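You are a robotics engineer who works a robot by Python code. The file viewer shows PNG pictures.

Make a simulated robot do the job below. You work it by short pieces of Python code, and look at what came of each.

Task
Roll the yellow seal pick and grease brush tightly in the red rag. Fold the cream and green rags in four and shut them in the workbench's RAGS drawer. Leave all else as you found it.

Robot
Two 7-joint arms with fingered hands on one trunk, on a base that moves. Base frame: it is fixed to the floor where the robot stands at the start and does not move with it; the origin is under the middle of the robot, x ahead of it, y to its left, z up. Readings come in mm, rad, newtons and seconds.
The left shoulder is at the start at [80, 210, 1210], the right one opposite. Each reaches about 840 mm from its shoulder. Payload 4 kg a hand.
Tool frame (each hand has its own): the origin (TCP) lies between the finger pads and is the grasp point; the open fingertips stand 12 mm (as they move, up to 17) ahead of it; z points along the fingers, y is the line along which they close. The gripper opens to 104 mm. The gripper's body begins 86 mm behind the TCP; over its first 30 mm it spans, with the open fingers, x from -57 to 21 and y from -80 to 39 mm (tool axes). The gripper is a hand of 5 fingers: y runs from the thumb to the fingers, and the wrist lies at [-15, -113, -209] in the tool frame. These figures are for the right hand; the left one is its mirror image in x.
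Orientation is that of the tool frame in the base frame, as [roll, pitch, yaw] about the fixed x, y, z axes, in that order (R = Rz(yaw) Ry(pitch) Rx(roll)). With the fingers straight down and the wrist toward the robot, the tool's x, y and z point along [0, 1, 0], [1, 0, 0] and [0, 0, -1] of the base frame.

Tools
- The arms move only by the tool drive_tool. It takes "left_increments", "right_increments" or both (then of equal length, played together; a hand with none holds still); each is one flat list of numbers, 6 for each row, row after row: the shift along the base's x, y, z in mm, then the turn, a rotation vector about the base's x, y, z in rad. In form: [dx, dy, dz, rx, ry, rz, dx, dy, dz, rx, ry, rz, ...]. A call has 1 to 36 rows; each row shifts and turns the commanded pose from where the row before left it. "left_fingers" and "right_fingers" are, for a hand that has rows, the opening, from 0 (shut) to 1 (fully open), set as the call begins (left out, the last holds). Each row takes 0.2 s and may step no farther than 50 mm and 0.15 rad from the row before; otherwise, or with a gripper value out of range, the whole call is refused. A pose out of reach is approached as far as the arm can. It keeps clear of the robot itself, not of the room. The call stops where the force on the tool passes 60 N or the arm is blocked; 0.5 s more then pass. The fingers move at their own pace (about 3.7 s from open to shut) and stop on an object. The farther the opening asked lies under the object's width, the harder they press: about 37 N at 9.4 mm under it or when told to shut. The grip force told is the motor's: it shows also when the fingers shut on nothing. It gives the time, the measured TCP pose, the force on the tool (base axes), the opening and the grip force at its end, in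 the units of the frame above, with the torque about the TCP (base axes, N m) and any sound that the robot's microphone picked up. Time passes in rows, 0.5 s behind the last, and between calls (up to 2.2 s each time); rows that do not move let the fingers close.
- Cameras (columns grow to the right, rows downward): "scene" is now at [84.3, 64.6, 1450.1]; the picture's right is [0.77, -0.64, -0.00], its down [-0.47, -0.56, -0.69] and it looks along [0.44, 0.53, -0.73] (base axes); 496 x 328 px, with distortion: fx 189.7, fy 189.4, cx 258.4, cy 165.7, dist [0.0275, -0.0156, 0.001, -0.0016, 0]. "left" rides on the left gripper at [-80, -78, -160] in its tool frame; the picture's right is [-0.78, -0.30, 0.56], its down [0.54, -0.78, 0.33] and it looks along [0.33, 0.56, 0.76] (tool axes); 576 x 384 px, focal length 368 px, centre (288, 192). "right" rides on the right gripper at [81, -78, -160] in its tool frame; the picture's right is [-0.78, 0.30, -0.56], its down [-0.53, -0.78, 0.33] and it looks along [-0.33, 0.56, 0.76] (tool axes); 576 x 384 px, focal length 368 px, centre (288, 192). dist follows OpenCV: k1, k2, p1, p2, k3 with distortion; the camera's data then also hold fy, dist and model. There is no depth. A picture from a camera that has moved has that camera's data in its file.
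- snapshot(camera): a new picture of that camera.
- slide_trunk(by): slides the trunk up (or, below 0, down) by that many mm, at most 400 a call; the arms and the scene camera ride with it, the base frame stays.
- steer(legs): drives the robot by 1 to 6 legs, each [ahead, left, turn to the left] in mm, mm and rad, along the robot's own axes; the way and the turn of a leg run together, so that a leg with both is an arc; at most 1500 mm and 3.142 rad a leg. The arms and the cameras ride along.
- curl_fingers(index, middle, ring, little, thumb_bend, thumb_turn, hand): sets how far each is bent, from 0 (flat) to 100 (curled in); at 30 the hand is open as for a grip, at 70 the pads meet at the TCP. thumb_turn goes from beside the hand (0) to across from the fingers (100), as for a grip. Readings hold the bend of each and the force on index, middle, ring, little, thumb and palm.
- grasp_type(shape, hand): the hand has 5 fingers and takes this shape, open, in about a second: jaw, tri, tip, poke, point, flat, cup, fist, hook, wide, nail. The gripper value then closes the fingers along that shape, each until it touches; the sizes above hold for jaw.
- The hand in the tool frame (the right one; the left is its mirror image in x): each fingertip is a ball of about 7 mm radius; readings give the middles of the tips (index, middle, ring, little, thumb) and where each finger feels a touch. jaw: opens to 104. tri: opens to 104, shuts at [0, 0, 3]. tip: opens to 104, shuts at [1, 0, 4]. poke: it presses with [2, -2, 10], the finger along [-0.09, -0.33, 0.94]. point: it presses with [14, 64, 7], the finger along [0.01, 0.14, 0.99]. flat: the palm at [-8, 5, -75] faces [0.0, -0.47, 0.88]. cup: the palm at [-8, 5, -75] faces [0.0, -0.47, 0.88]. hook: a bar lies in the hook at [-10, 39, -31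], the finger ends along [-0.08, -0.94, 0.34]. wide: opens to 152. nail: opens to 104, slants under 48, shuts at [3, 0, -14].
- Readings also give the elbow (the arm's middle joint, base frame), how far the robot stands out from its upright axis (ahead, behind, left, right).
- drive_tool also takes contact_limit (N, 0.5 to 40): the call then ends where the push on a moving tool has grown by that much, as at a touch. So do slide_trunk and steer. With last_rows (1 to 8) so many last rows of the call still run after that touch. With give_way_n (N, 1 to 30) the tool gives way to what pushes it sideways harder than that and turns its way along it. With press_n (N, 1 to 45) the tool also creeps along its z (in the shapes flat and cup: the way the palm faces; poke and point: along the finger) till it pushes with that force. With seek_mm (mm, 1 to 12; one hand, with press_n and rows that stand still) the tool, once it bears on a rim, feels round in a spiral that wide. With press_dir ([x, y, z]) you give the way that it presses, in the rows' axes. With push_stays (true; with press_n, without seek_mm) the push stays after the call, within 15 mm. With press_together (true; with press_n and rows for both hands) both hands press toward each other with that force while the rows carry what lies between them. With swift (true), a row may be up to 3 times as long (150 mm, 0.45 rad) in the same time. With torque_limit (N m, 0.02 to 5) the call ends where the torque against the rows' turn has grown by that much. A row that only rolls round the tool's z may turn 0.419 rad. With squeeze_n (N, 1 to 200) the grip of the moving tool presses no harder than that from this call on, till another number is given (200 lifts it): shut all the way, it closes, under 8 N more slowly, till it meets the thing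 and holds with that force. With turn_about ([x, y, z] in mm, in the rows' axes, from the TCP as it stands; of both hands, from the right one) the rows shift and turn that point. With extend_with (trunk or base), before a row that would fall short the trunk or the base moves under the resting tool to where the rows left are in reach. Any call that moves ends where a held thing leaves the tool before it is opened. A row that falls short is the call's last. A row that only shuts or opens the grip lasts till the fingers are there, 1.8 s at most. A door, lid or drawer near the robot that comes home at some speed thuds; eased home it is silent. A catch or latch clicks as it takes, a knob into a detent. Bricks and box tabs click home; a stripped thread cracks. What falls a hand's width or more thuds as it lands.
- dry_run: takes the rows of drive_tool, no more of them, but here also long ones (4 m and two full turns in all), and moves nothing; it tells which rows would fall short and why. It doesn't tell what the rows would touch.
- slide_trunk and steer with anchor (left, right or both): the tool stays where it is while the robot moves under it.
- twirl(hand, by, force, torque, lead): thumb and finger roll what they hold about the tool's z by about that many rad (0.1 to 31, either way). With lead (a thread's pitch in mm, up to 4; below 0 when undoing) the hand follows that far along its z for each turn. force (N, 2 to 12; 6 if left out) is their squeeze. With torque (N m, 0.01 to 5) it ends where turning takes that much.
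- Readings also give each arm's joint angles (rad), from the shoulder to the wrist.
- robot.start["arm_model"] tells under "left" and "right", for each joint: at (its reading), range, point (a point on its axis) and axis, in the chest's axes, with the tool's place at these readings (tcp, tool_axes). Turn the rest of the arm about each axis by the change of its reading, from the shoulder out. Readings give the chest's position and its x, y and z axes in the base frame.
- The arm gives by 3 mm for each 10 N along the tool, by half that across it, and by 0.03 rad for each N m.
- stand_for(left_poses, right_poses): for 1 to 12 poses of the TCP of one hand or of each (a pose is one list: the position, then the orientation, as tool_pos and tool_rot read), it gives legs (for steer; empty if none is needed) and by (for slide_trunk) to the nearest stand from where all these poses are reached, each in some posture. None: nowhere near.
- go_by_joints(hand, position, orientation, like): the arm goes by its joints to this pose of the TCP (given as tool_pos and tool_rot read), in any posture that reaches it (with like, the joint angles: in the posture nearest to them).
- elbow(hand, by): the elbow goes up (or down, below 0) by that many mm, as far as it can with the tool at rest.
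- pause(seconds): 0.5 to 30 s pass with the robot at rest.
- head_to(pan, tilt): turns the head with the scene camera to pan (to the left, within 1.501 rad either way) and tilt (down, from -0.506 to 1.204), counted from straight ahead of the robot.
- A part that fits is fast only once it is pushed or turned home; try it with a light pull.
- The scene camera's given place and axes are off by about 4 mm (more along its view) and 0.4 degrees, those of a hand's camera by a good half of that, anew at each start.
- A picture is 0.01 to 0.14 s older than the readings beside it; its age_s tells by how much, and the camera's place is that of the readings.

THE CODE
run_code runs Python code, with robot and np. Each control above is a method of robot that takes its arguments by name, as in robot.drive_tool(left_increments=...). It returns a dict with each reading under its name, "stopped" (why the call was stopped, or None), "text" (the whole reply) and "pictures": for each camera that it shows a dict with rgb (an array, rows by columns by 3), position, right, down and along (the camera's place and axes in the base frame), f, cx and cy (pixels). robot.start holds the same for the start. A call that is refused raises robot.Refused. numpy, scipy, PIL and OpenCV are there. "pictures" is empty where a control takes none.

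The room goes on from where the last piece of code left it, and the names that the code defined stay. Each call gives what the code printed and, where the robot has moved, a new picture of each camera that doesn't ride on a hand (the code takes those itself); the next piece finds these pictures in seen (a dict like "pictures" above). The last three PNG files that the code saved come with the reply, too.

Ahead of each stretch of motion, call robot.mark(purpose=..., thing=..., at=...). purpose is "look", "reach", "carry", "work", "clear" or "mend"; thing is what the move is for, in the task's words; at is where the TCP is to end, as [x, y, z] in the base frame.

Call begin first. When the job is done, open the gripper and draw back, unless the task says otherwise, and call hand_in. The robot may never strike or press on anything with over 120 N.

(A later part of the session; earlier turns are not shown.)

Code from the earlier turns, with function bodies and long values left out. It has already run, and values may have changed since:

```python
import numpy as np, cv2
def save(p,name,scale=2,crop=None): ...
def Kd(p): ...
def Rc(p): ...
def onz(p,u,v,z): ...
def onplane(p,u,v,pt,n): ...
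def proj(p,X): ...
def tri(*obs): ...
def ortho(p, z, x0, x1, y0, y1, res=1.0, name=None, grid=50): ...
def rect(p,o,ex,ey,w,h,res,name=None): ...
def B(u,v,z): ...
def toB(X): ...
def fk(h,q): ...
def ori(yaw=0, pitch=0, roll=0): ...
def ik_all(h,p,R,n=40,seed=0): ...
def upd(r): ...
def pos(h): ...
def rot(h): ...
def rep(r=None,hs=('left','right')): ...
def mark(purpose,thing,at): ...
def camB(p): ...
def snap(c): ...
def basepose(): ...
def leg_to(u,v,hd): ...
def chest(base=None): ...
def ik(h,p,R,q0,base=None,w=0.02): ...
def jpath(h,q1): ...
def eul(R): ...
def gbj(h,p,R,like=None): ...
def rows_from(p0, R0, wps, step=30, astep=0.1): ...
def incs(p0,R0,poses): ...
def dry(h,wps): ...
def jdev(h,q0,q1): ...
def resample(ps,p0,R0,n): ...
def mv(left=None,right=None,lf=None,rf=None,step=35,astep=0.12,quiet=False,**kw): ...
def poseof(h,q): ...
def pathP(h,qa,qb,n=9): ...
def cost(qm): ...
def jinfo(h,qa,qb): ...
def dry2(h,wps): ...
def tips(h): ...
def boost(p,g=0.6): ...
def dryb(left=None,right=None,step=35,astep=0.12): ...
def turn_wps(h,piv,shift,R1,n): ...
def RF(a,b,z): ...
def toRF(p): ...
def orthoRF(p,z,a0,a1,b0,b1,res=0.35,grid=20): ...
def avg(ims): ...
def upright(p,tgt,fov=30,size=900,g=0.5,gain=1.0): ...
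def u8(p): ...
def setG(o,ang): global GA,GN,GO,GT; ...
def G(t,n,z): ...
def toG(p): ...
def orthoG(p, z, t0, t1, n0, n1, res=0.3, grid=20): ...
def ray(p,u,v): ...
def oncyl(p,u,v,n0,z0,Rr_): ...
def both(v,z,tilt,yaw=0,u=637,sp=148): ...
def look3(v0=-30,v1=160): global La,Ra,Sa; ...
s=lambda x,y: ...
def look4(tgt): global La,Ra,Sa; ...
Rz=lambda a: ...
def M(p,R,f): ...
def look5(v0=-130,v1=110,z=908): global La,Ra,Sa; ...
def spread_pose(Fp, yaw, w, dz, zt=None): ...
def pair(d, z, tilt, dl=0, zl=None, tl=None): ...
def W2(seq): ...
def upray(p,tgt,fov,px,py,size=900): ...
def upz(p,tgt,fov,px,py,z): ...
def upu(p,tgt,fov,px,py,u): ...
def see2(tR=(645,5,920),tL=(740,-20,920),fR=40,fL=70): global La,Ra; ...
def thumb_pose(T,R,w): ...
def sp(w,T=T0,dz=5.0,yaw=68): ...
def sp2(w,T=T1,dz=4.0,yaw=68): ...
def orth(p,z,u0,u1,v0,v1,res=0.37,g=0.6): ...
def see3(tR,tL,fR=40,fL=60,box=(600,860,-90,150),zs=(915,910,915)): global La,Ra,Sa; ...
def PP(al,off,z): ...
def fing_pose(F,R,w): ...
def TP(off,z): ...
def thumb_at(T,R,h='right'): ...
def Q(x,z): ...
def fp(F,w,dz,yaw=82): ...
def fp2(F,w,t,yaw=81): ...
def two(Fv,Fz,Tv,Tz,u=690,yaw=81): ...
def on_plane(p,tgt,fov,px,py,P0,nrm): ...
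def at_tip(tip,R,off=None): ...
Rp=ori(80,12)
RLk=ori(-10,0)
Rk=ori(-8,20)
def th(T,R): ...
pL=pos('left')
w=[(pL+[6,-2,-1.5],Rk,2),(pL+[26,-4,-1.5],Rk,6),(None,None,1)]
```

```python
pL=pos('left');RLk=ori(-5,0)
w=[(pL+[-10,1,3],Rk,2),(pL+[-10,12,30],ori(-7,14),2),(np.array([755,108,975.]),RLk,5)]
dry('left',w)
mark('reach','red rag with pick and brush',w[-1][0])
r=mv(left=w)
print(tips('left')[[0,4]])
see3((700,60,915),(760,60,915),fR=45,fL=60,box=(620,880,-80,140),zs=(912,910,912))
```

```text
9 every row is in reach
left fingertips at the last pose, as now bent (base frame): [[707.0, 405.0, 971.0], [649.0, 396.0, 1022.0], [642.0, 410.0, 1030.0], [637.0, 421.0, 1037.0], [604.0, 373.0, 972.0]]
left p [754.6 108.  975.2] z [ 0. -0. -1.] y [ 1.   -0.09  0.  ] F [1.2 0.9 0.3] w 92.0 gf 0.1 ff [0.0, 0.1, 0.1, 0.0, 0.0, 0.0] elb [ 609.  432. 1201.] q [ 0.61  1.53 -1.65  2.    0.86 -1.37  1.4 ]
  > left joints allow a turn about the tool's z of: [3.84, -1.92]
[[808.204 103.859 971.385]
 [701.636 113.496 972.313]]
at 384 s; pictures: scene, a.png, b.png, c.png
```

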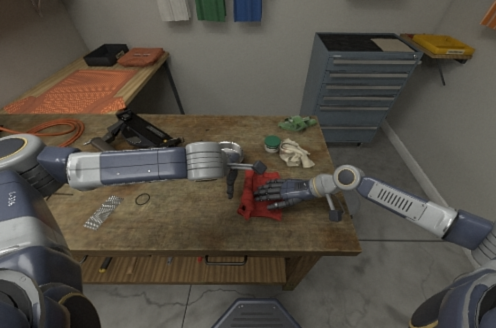

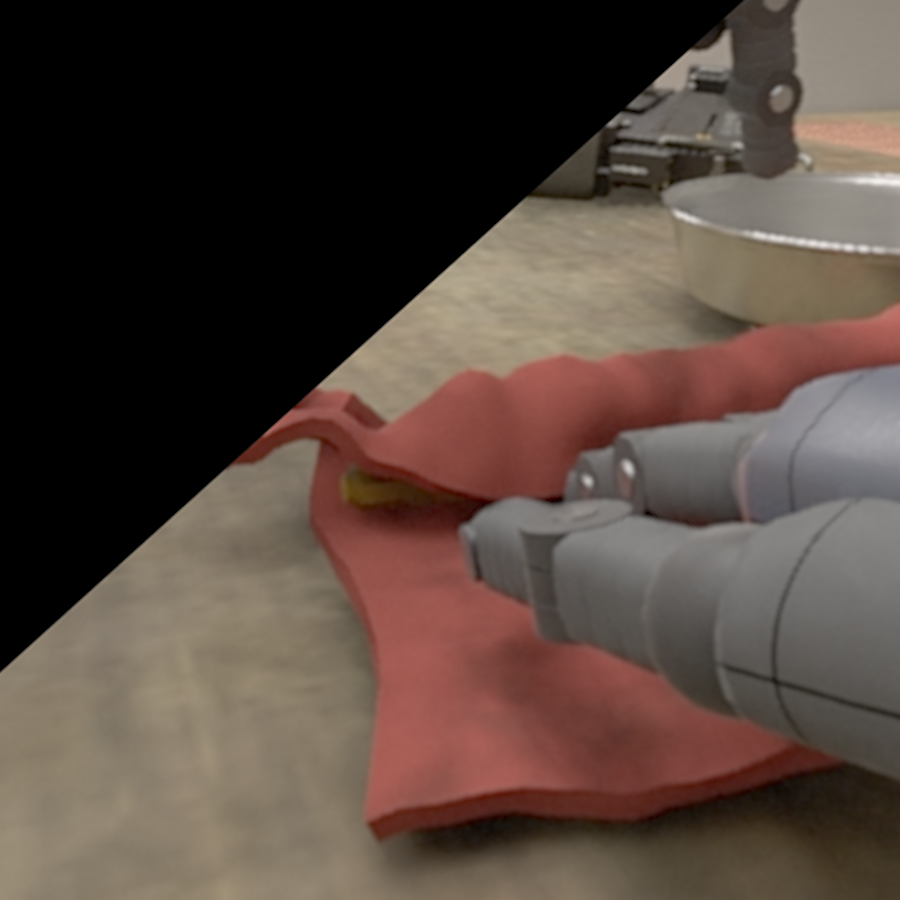

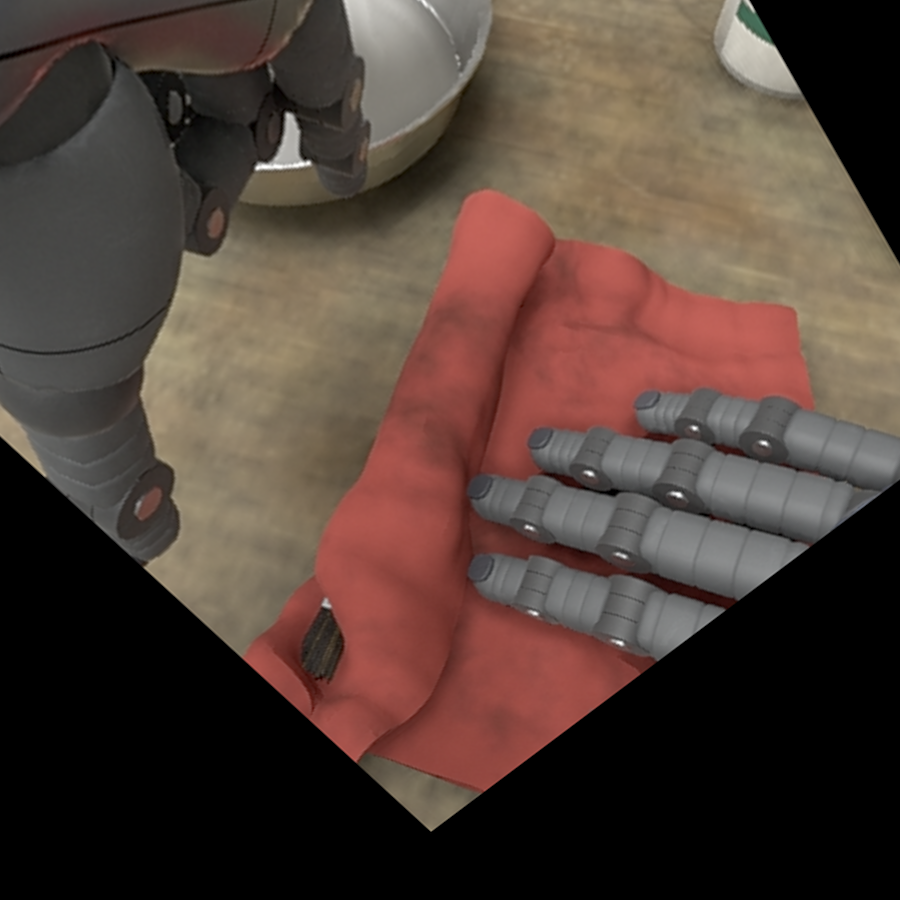

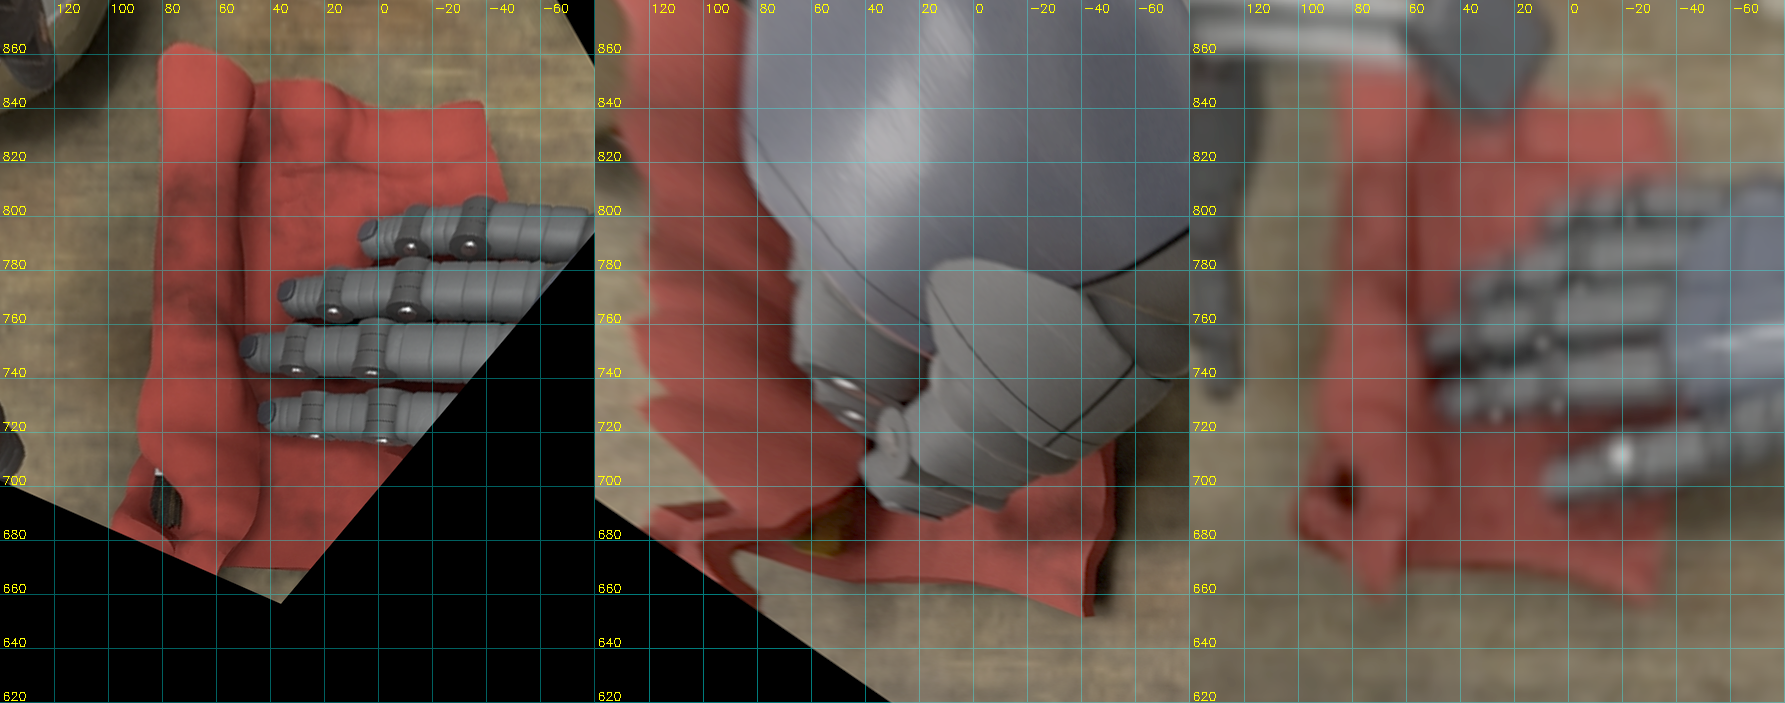

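```python
RLk=ori(-3,0)
def lt(v,z,u=771.5): return np.array([u,v,z+3.4])
w=[(lt(97,935),RLk,2),(lt(95,910.5),RLk,3),(lt(85,910.5),RLk,3),(None,None,1)]
mark('reach','red rag with pick and brush',w[2][0])
r=mv(left=w,contact_limit=7)
print(tips('left')[[0,4]])
wl=[(lt(80,915),RLk,2),(lt(73,921),RLk,2),(lt(65,926),RLk,2),(lt(57,929),RLk,2),(None,None,1)]
Rp2=ori(86,12)
wr=[(at_tip([750,41,916],Rp),Rp,2),(at_tip([750,37,917],ori(82,12)),ori(82,12),2),(at_tip([750,32,917],ori(84,12)),ori(84,12),2),(at_tip([750,26,917],Rp2),Rp2,2),(None,None,1)]
mark('work','red rag with pick and brush',wl[3][0])
r=mv(left=wl,right=wr)
print(tips('left')[[0,4]],tips('right')[:3])
see3((700,50,915),(760,50,915),fR=45,fL=60,box=(620,880,-80,140),zs=(912,910,912))
```

```text
left p [771.8  85.  913.1] z [-0.  0. -1.] y [ 1.   -0.06 -0.  ] F [0.3 2.  1. ] w 92.0 gf 0.1 ff [0.0, 0.1, 0.0, 0.0, 0.0, 0.1] elb [ 624.  404. 1163.] q [ 0.5   1.4  -1.78  1.86  0.69 -1.31  1.47]
  > left joints allow a turn about the tool's z of: [0.873, -1.92]
[[825.514  82.323 909.114]
 [718.735  89.184 910.385]]
left p [771.5  56.9 932.2] z [ 0.  0. -1.] y [ 1.   -0.05  0.  ] F [-1.8  0.6  2. ] w 92.0 gf 0.0 ff [0.0, 0.0, 0.0, 0.1, 0.0, 0.0] elb [ 641.  376. 1171.] q [ 0.39  1.43 -1.72  1.83  0.74 -1.39  1.5 ]
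right p [731.9 -72.  875.1] z [ 0.01  0.21 -0.98] y [0.07 0.97 0.21] F [-0.6  1.4  0.5] w 0.0 gf 0.1 ff [0.1, 0.0, 0.1, 0.0, 0.0, 0.1] elb [ 506. -421. 1098.] q [ 1.    1.18 -1.75  1.58  1.96 -0.93 -1.18]
  > left joints allow a turn about the tool's z of: [3.84, -1.92]
  > right joints allow a turn about the tool's z of: [0.524, -2.443]
[[825.269  54.682 928.494]
 [718.427  60.58  929.211]] [[726.159  18.091 919.391]
 [750.418  26.204 916.646]
 [770.659  16.441 919.204]]
at 390 s; pictures: scene, a.png, b.png, c.png
```

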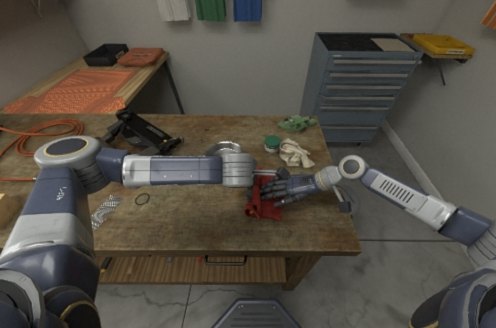

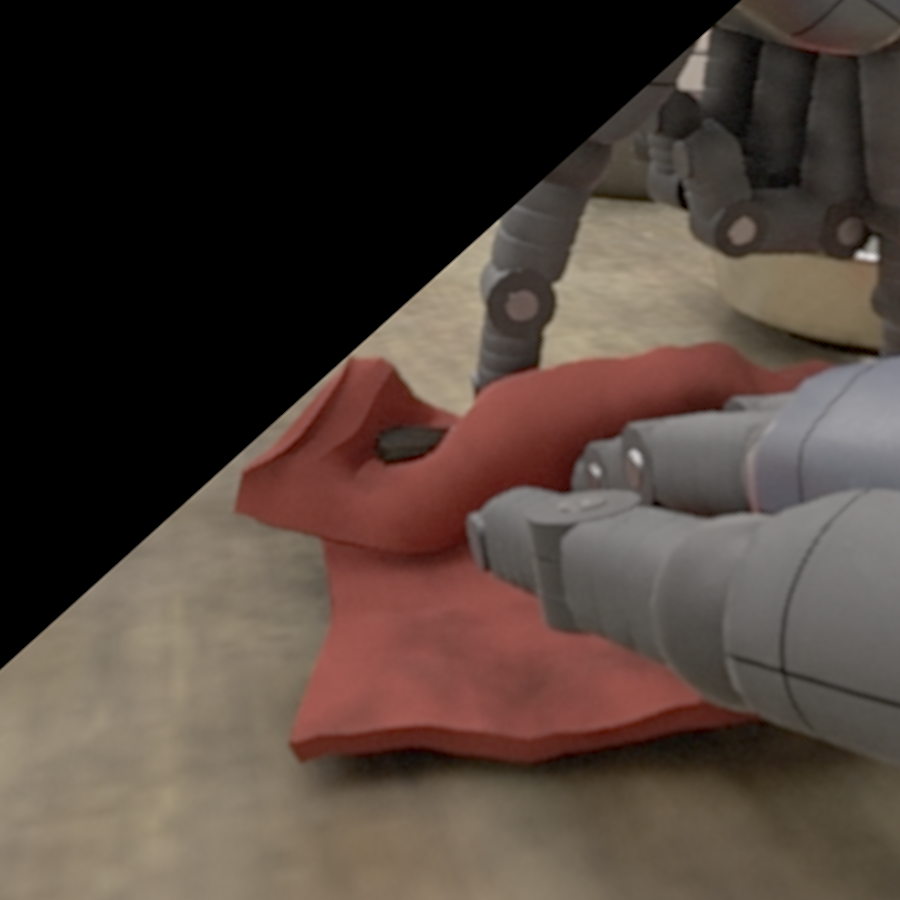

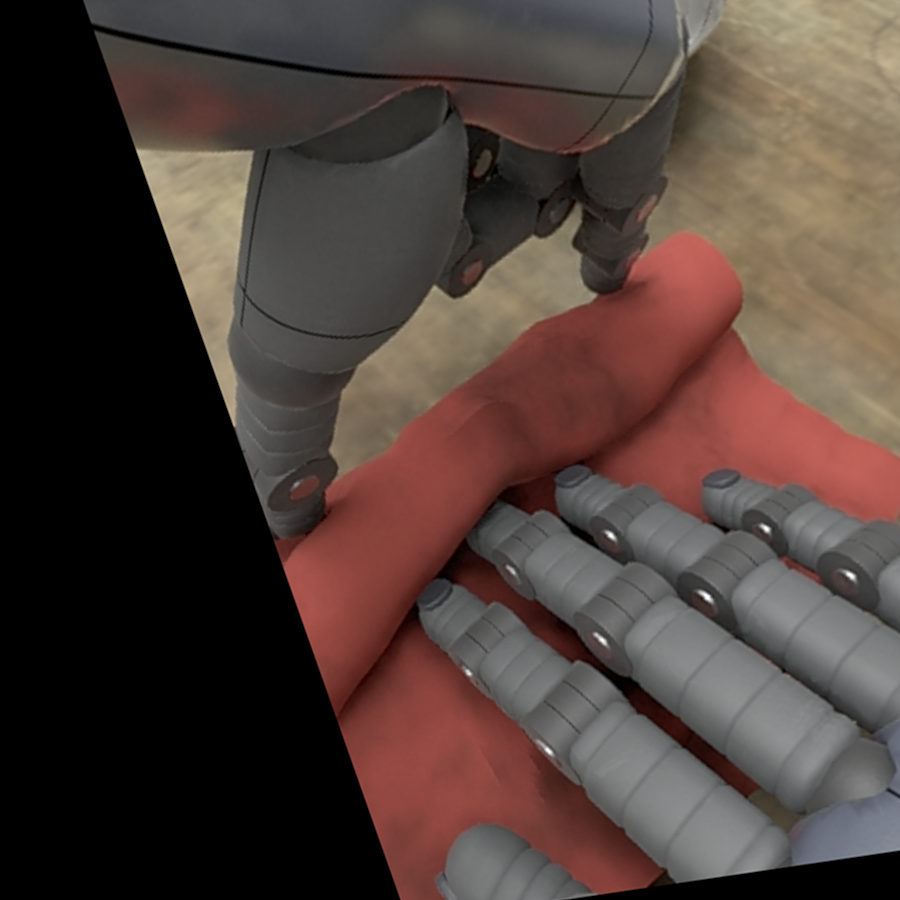

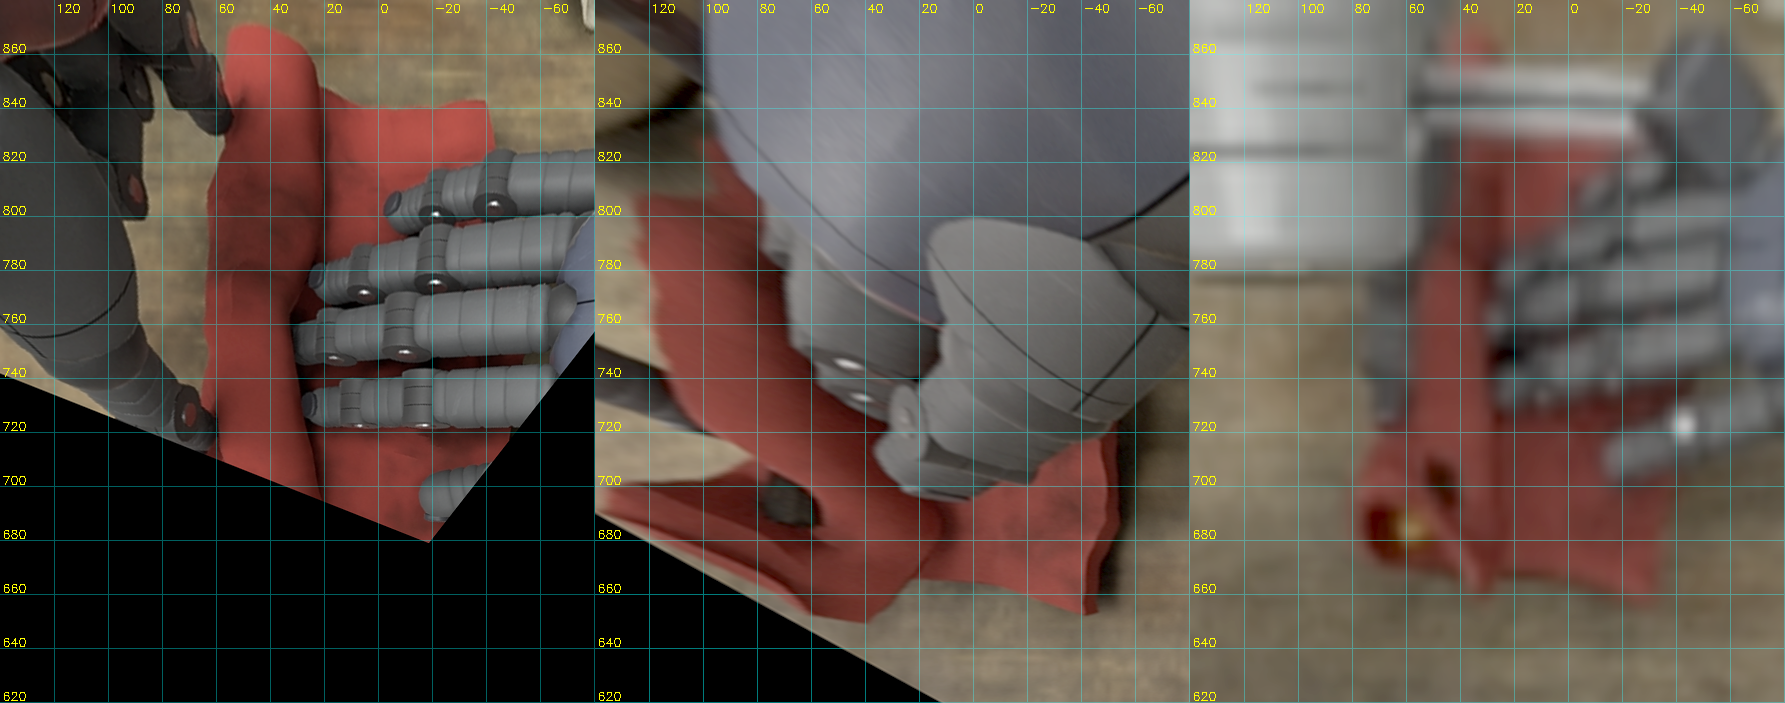

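```python
RLk=ori(-2,0)
wl=[(lt(48,932),RLk,2),(lt(38,934),RLk,2),(lt(27,934.5),RLk,2),(lt(16,934),RLk,2),(lt(6,932),RLk,2),(None,None,1)]
Rp3=ori(88,12)
wr=[(at_tip([750,17,916.5],Rp2),Rp2,2),(at_tip([750,9,917],Rp3),Rp3,2),(at_tip([750,2,917.5],Rp3),Rp3,2),(at_tip([750,-5,918],Rp3),Rp3,2),(at_tip([750,-12,918],Rp3),Rp3,2),(None,None,1)]
mark('work','red rag with pick and brush',wl[4][0])
r=mv(left=wl,right=wr)
print(tips('left')[[0,4]],tips('right')[:3])
see3((700,20,915),(760,20,915),fR=45,fL=60,box=(620,880,-100,120),zs=(912,910,912))
```

```text
left p [771.2   5.9 935.4] z [ 0.  0. -1.] y [ 1.   -0.03  0.  ] F [ 0.1  1.7 -0.1] w 92.0 gf 0.0 ff [0.1, 0.0, 0.0, 0.0, 0.1, 0.0] elb [ 661.  325. 1168.] q [ 0.21  1.42 -1.68  1.71  0.75 -1.45  1.56]
right p [ 735.2 -111.2  877.2] z [ 0.01  0.21 -0.98] y [0.03 0.98 0.21] F [-0.7  1.5 -1.3] w 0.0 gf 0.0 ff [0.0, 0.0, 0.0, 0.0, 0.1, 0.1] elb [ 492. -429. 1100.] q [ 1.06  1.18 -1.72  1.52  2.01 -1.05 -1.32]
  > left joints allow a turn about the tool's z of: [3.665, -2.094]
  > right joints allow a turn about the tool's z of: [0.698, -2.269]
[[824.966   4.592 931.587]
 [718.045   8.779 932.518]] [[725.367 -21.259 920.943]
 [749.285 -12.149 918.338]
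 [769.897 -21.04  921.104]]
at 392 s; pictures: scene, a.png, b.png, c.png
```

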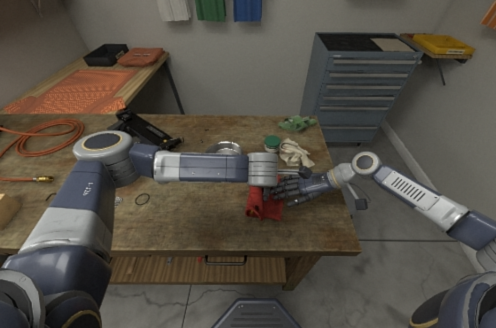

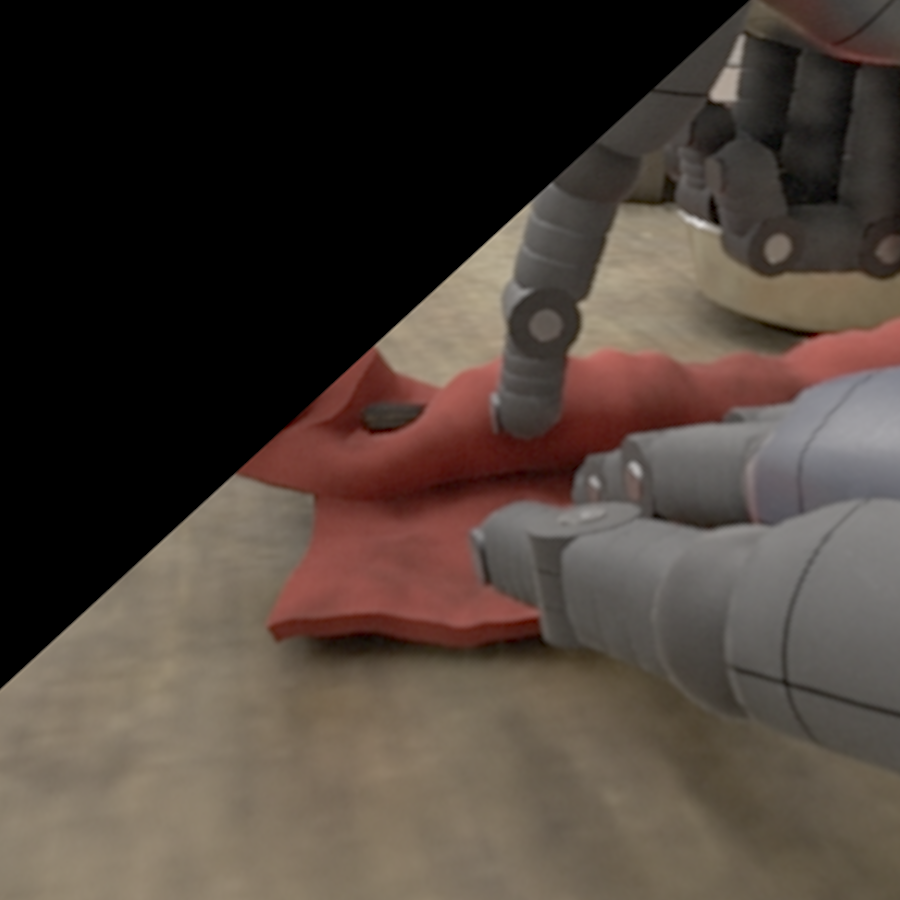

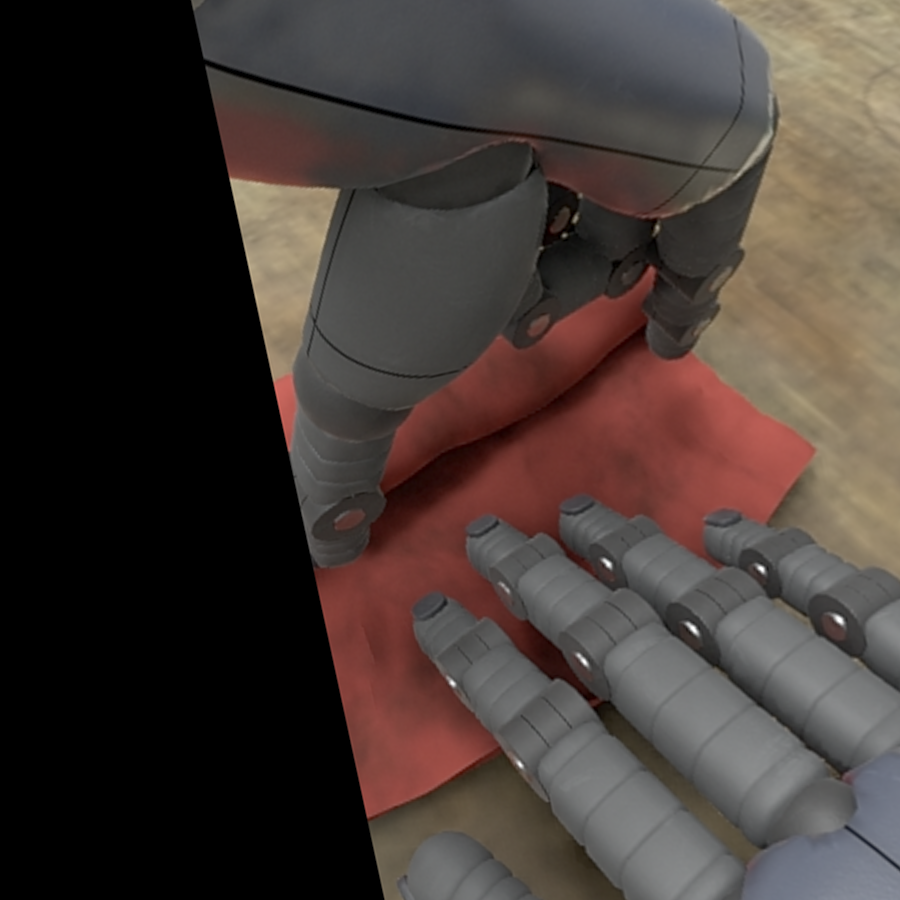

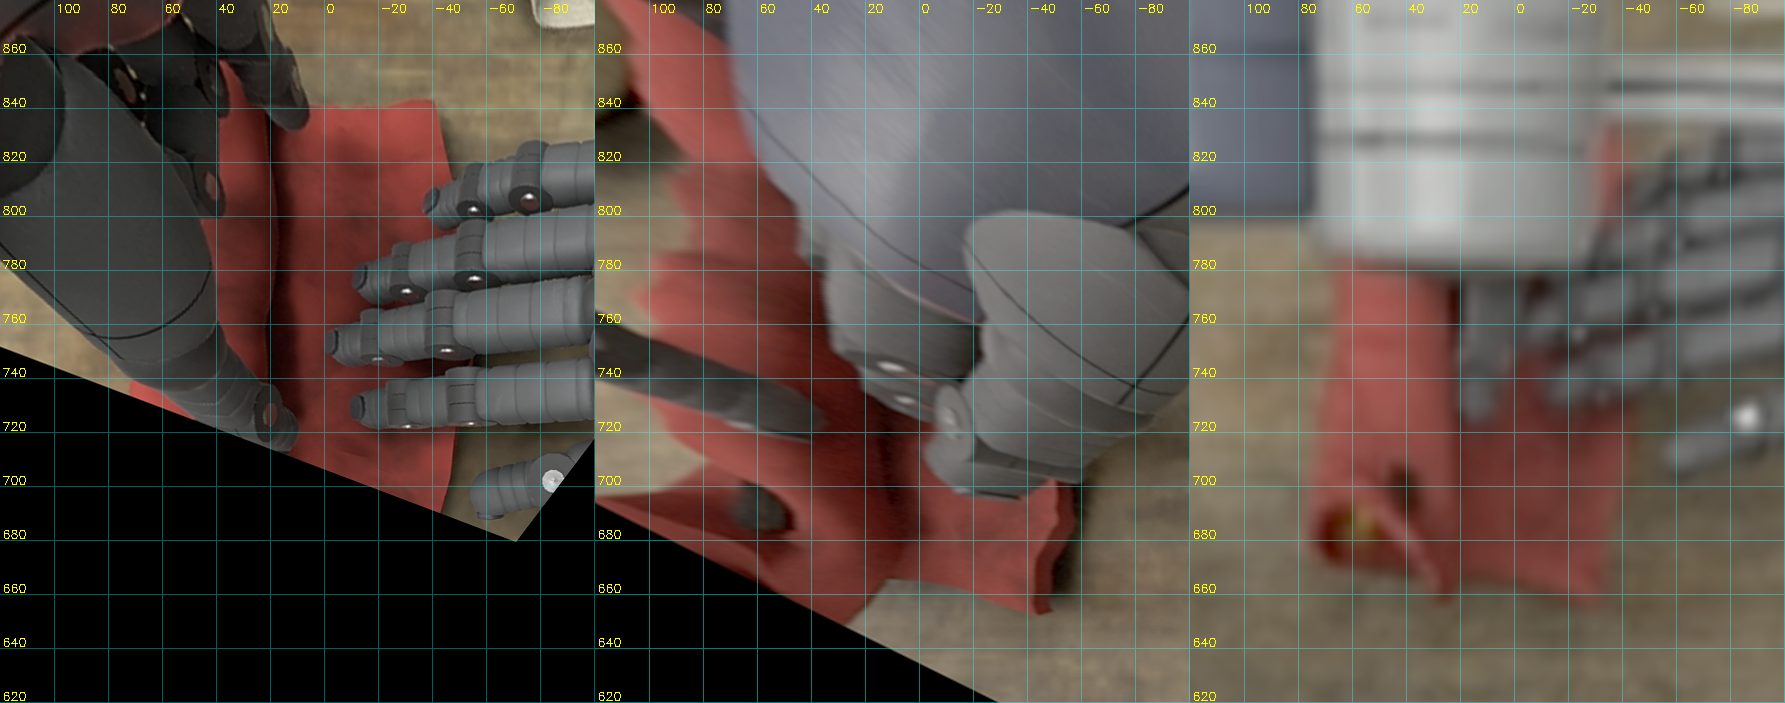

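```python
RLk=ori(-2,0)
def lt(v,z,u=751): return np.array([u,v,z+3.6])
wl=[(lt(2,931,765),RLk,2),(lt(3,926),RLk,2),(lt(5,914.5),RLk,3),(None,None,1)]
wr=[(at_tip([750,-22,918],Rp3),Rp3,2),(at_tip([750,-27,914],Rp3),Rp3,2),(at_tip([750,-27,908.5],Rp3),Rp3,3),(None,None,1)]
mark('mend','red rag with pick and brush',lt(45,914))
r=mv(left=wl,right=wr,lf=0.70,contact_limit=9)
print(tips('left')[[0,4]],tips('right')[:3])
r=mv(left=[(lt(44,914,752),RLk,9),(None,None,1)],contact_limit=9)
print(tips('left')[[0,4]]);rep(hs=['right'])
see3((715,40,915),(760,40,915),fR=45,fL=60,box=(620,880,-80,140),zs=(912,910,912))
```

```text
left p [750.5   4.4 918.4] z [-0.01 -0.   -1.  ] y [ 1.   -0.03 -0.01] F [1.7 2.1 1.5] w 73.0 gf 0.1 ff [0.0, 0.0, 0.0, 0.1, 0.0, 0.0] elb [ 660.  323. 1160.] q [ 0.2   1.39 -1.72  1.76  0.72 -1.46  1.62]
right p [ 735.5 -125.5  867.9] z [ 0.    0.21 -0.98] y [0.03 0.98 0.21] F [0.2 0.7 0.6] w 0.0 gf 0.0 ff [0.1, 0.0, 0.1, 0.0, 0.1, 0.0] elb [ 487. -430. 1097.] q [ 1.08  1.17 -1.73  1.48  2.03 -1.08 -1.37]
  > left joints allow a turn about the tool's z of: [3.84, -1.92]
  > right joints allow a turn about the tool's z of: [0.698, -2.269]
[[794.564   2.639 913.954]
 [704.836   6.05  915.755]] [[726.061 -35.68  911.923]
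 [749.581 -25.825 909.1  ]
 [770.59  -35.462 911.731]]
left p [752.1  44.  917.6] z [ 0. -0. -1.] y [ 1.   -0.03  0.  ] F [-0.3  0.4  1.6] w 73.0 gf 0.0 ff [0.1, 0.0, 0.0, 0.0, 0.0, 0.1] elb [ 646.  362. 1163.] q [ 0.34  1.4  -1.76  1.85  0.69 -1.42  1.6 ]
  > left joints allow a turn about the tool's z of: [4.014, -1.745]
[[796.18   42.214 913.558]
 [706.443  45.711 914.536]]
right p [ 735.5 -125.1  868.2] z [ 0.    0.21 -0.98] y [0.03 0.98 0.21] F [0.2 1.1 1.1] w 0.0 gf 0.0 ff [0.0, 0.1, 0.0, 0.0, 0.0, 0.1] elb [ 487. -430. 1097.] q [ 1.08  1.17 -1.73  1.48  2.04 -1.08 -1.37]
at 397 s; pictures: scene, a.png, b.png, c.png
```

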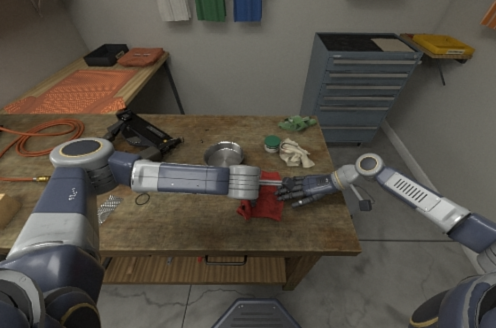

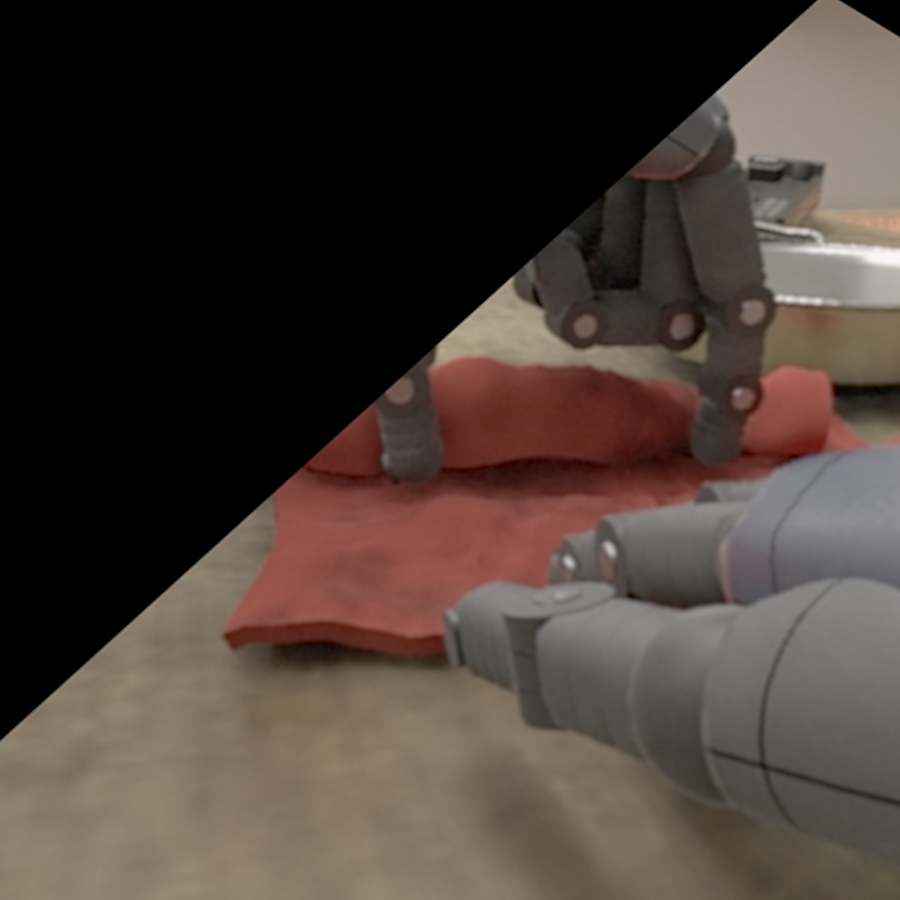

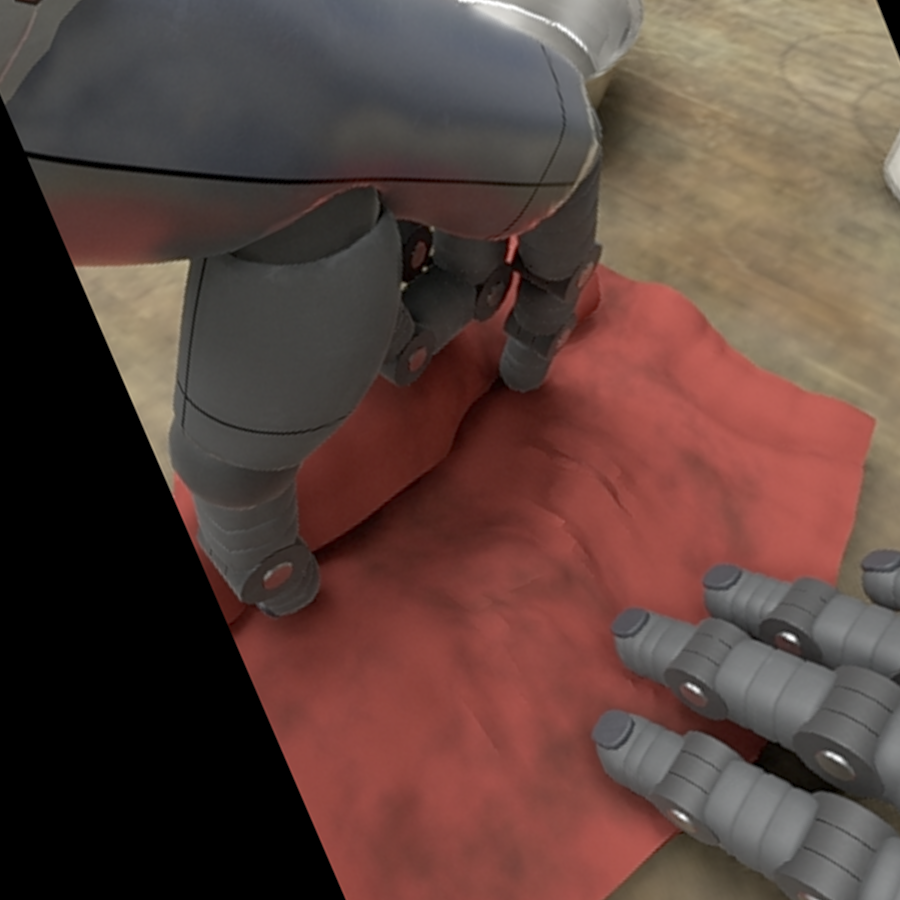

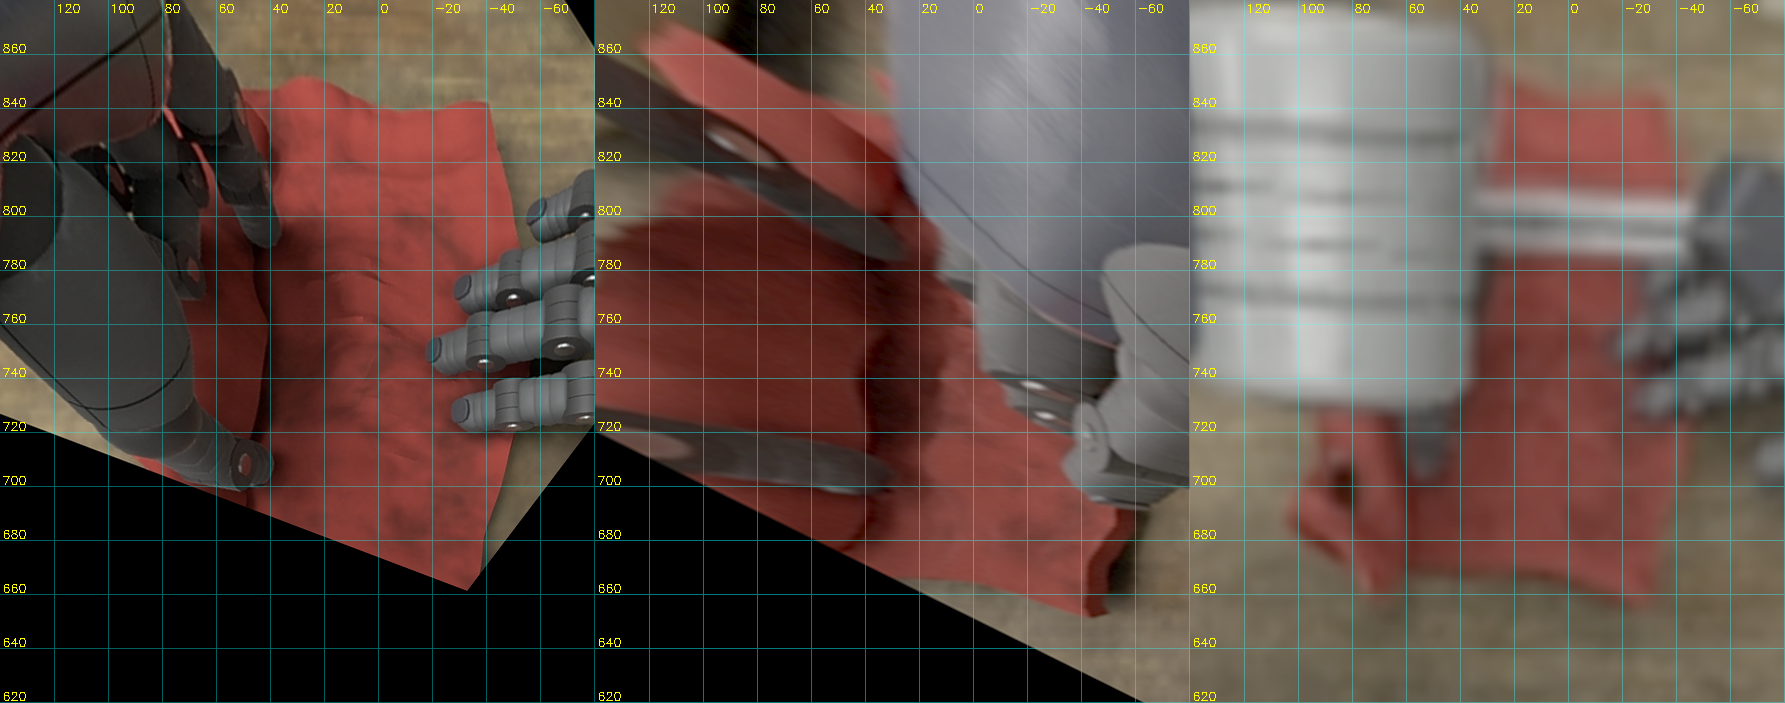

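```python
RLe=ori(-90,0)
w=[(lt(52,914,752),RLk,3),(None,None,1),(lt(45,917,752),RLk,2),(lt(42,945,755),RLk,2),(np.array([790,15,985.]),ori(-45,0),6),(np.array([828,-28,985.]),RLe,6)]
dry('left',w)
mark('mend','red rag with pick and brush',w[0][0])
r=mv(left=w[:2],contact_limit=9)
mark('reach','red rag',w[-1][0])
r=mv(left=w[2:4]+[(None,None,1)][:0],quiet=True)
r=mv(left=w[4:],lf=0.26)
see3((715,40,915),(760,30,915),fR=45,fL=70,box=(620,880,-80,140),zs=(908,908,912))
```

```text
20 every row is in reach
left fingertips at the last pose, as now bent (base frame): [[793.0, 251.0, 982.0], [783.0, 299.0, 1033.0], [796.0, 308.0, 1041.0], [807.0, 313.0, 1048.0], [759.0, 333.0, 983.0]]
left p [752.1  52.3 918.2] z [ 0. -0. -1.] y [ 1.   -0.03  0.  ] F [-0.6 -0.4  0.6] w 73.0 gf 0.1 ff [0.0, 0.0, 0.0, 0.0, 0.0, 0.0] elb [ 643.  370. 1163.] q [ 0.37  1.4  -1.77  1.87  0.69 -1.42  1.59]
  > left joints allow a turn about the tool's z of: [3.84, -1.745]
left p [827.9 -28.7 984.9] z [-0.  0. -1.] y [ 0. -1. -0.] F [1.4 1.5 0.4] w 30.4 gf 0.0 ff [0.0, 0.0, 0.0, 0.0, 0.0, 0.0] elb [ 660.  324. 1165.] q [ 0.2   1.43 -1.4   1.08  1.81 -1.18 -0.78]
  > left joints allow a turn about the tool's z of: [0.873, -3.142]
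at 402 s; pictures: scene, a.png, b.png, c.png
```

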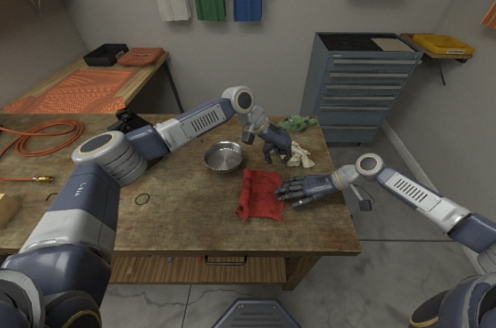

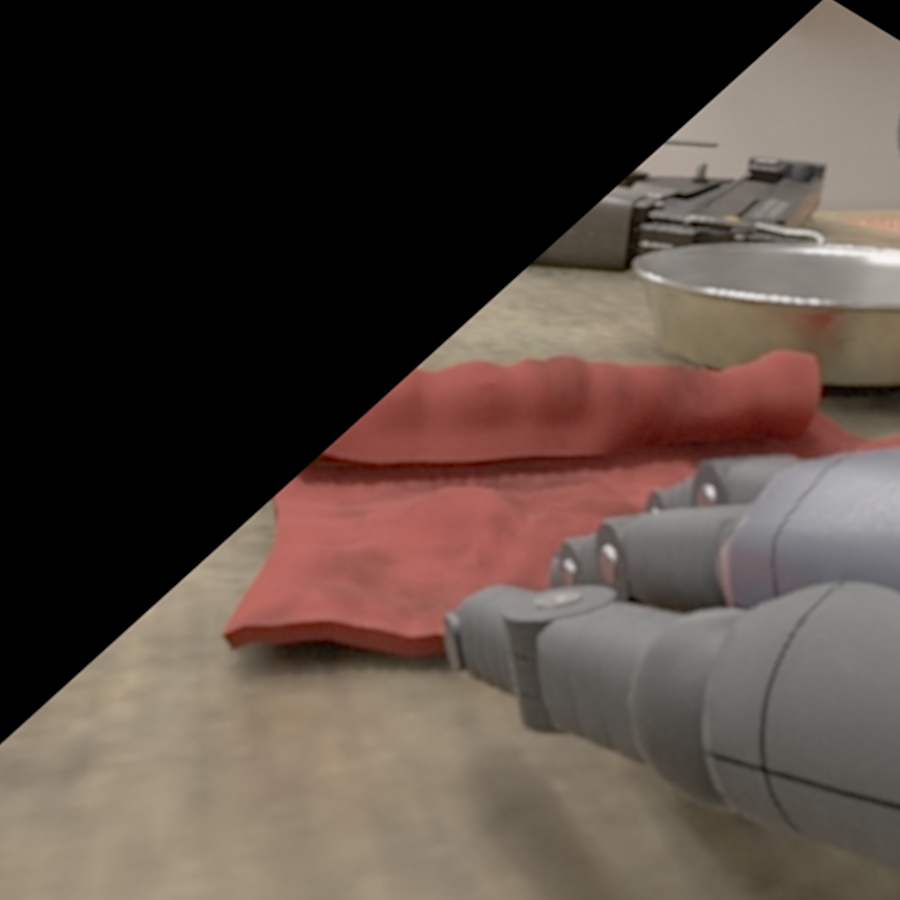

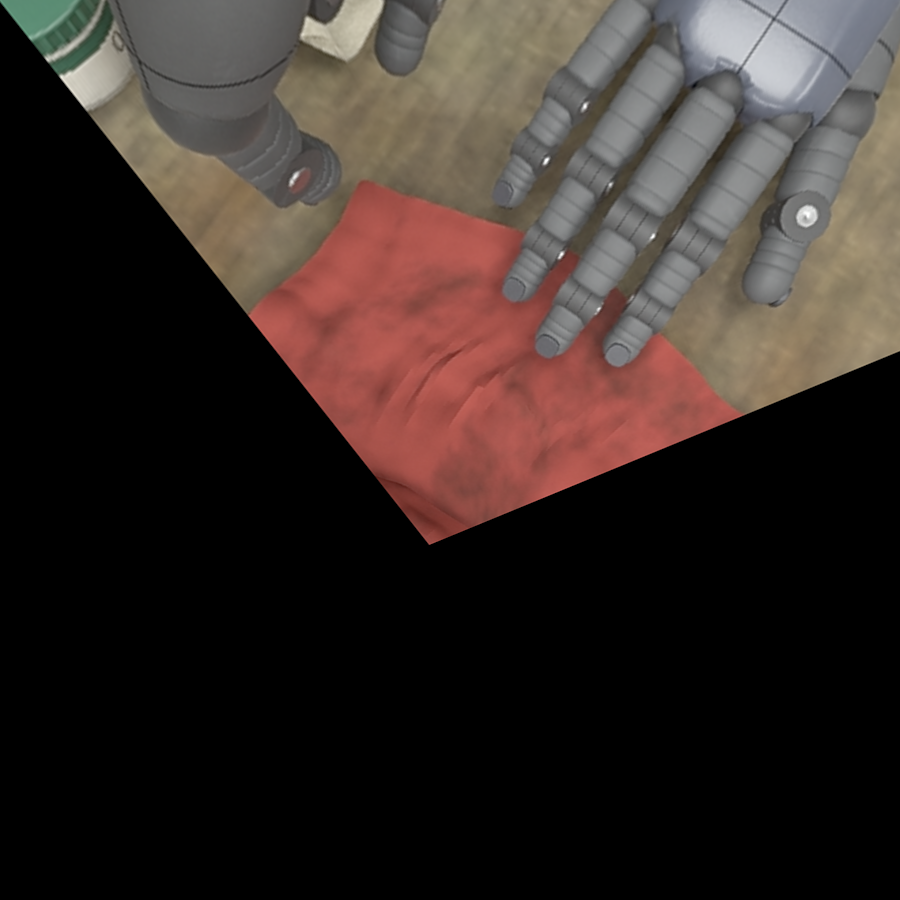

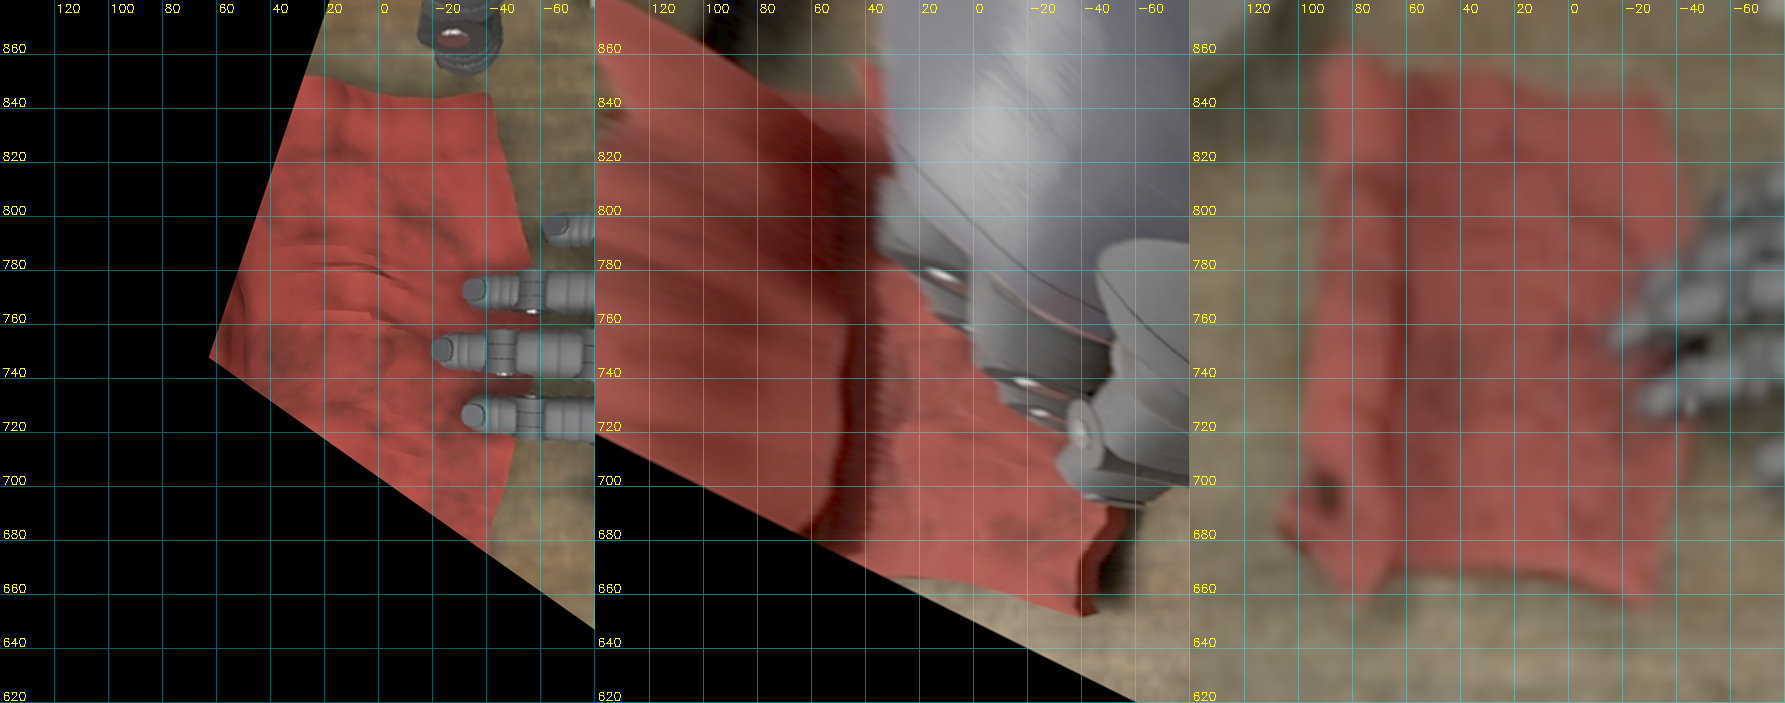

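```python
RRe=ori(90,0)
w=[(at_tip([750,-27,930],Rp3),Rp3,2),(np.array([700,-75,935.]),ori(90,4),3),(np.array([688,-45,960.]),RRe,2)]
dry('right',w)
mark('reach','red rag',(688,-28,913))
r=mv(right=w,quiet=True)
upd(robot.grasp_type(shape='tip',hand='right'))
r=mv(right=[(np.array([688,-29,945.]),RRe,6),(np.array([688,-29,925.]),RRe,7)],left=[(np.array([827,-30.5,950.]),RLe,6),(np.array([827,-30.5,925.]),RLe,7)],rf=0.24,lf=0.24)
print(tips('left')[[0,4]],tips('right')[[0,4]])
see3((688,-30,910),(827,-30,910),fR=45,fL=45,box=(620,880,-100,120),zs=(905,905,910))
```

```text
7 every row is in reach
right fingertips at the last pose, as now bent (base frame): [[605.0, 307.0, 985.0], [621.0, 327.0, 985.0], [645.0, 325.0, 984.0], [675.0, 312.0, 996.0], [594.0, 259.0, 1007.0]]
left p [827.3 -30.3 925.3] z [-0.  0. -1.] y [ 0. -1. -0.] F [0.4 2.6 0.1] w 25.8 gf 0.1 ff [0.1, 0.0, 0.0, 0.0, 0.0, 0.0] elb [ 655.  321. 1135.] q [ 0.2   1.33 -1.44  1.06  1.76 -1.09 -0.84]
right p [688.7 -28.8 924.9] z [ 0.   -0.01 -1.  ] y [ 0.    1.   -0.01] F [ 0.9 -1.1  3.2] w 24.6 gf 0.0 ff [0.0, 0.0, 0.0, 0.0, 0.0, 0.0] elb [ 566. -405. 1183.] q [ 0.81  1.47 -1.77  1.83  1.82 -0.87 -0.71]
  > left joints allow a turn about the tool's z of: [0.873, -1.745]
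  > right joints allow a turn about the tool's z of: [0.349, -1.745]
[[827.291 -50.386 921.368]
 [826.84   -8.888 922.236]] [[687.207  -9.47  920.865]
 [688.701 -48.769 921.231]]
at 408 s; pictures: scene, a.png, b.png, c.png
```

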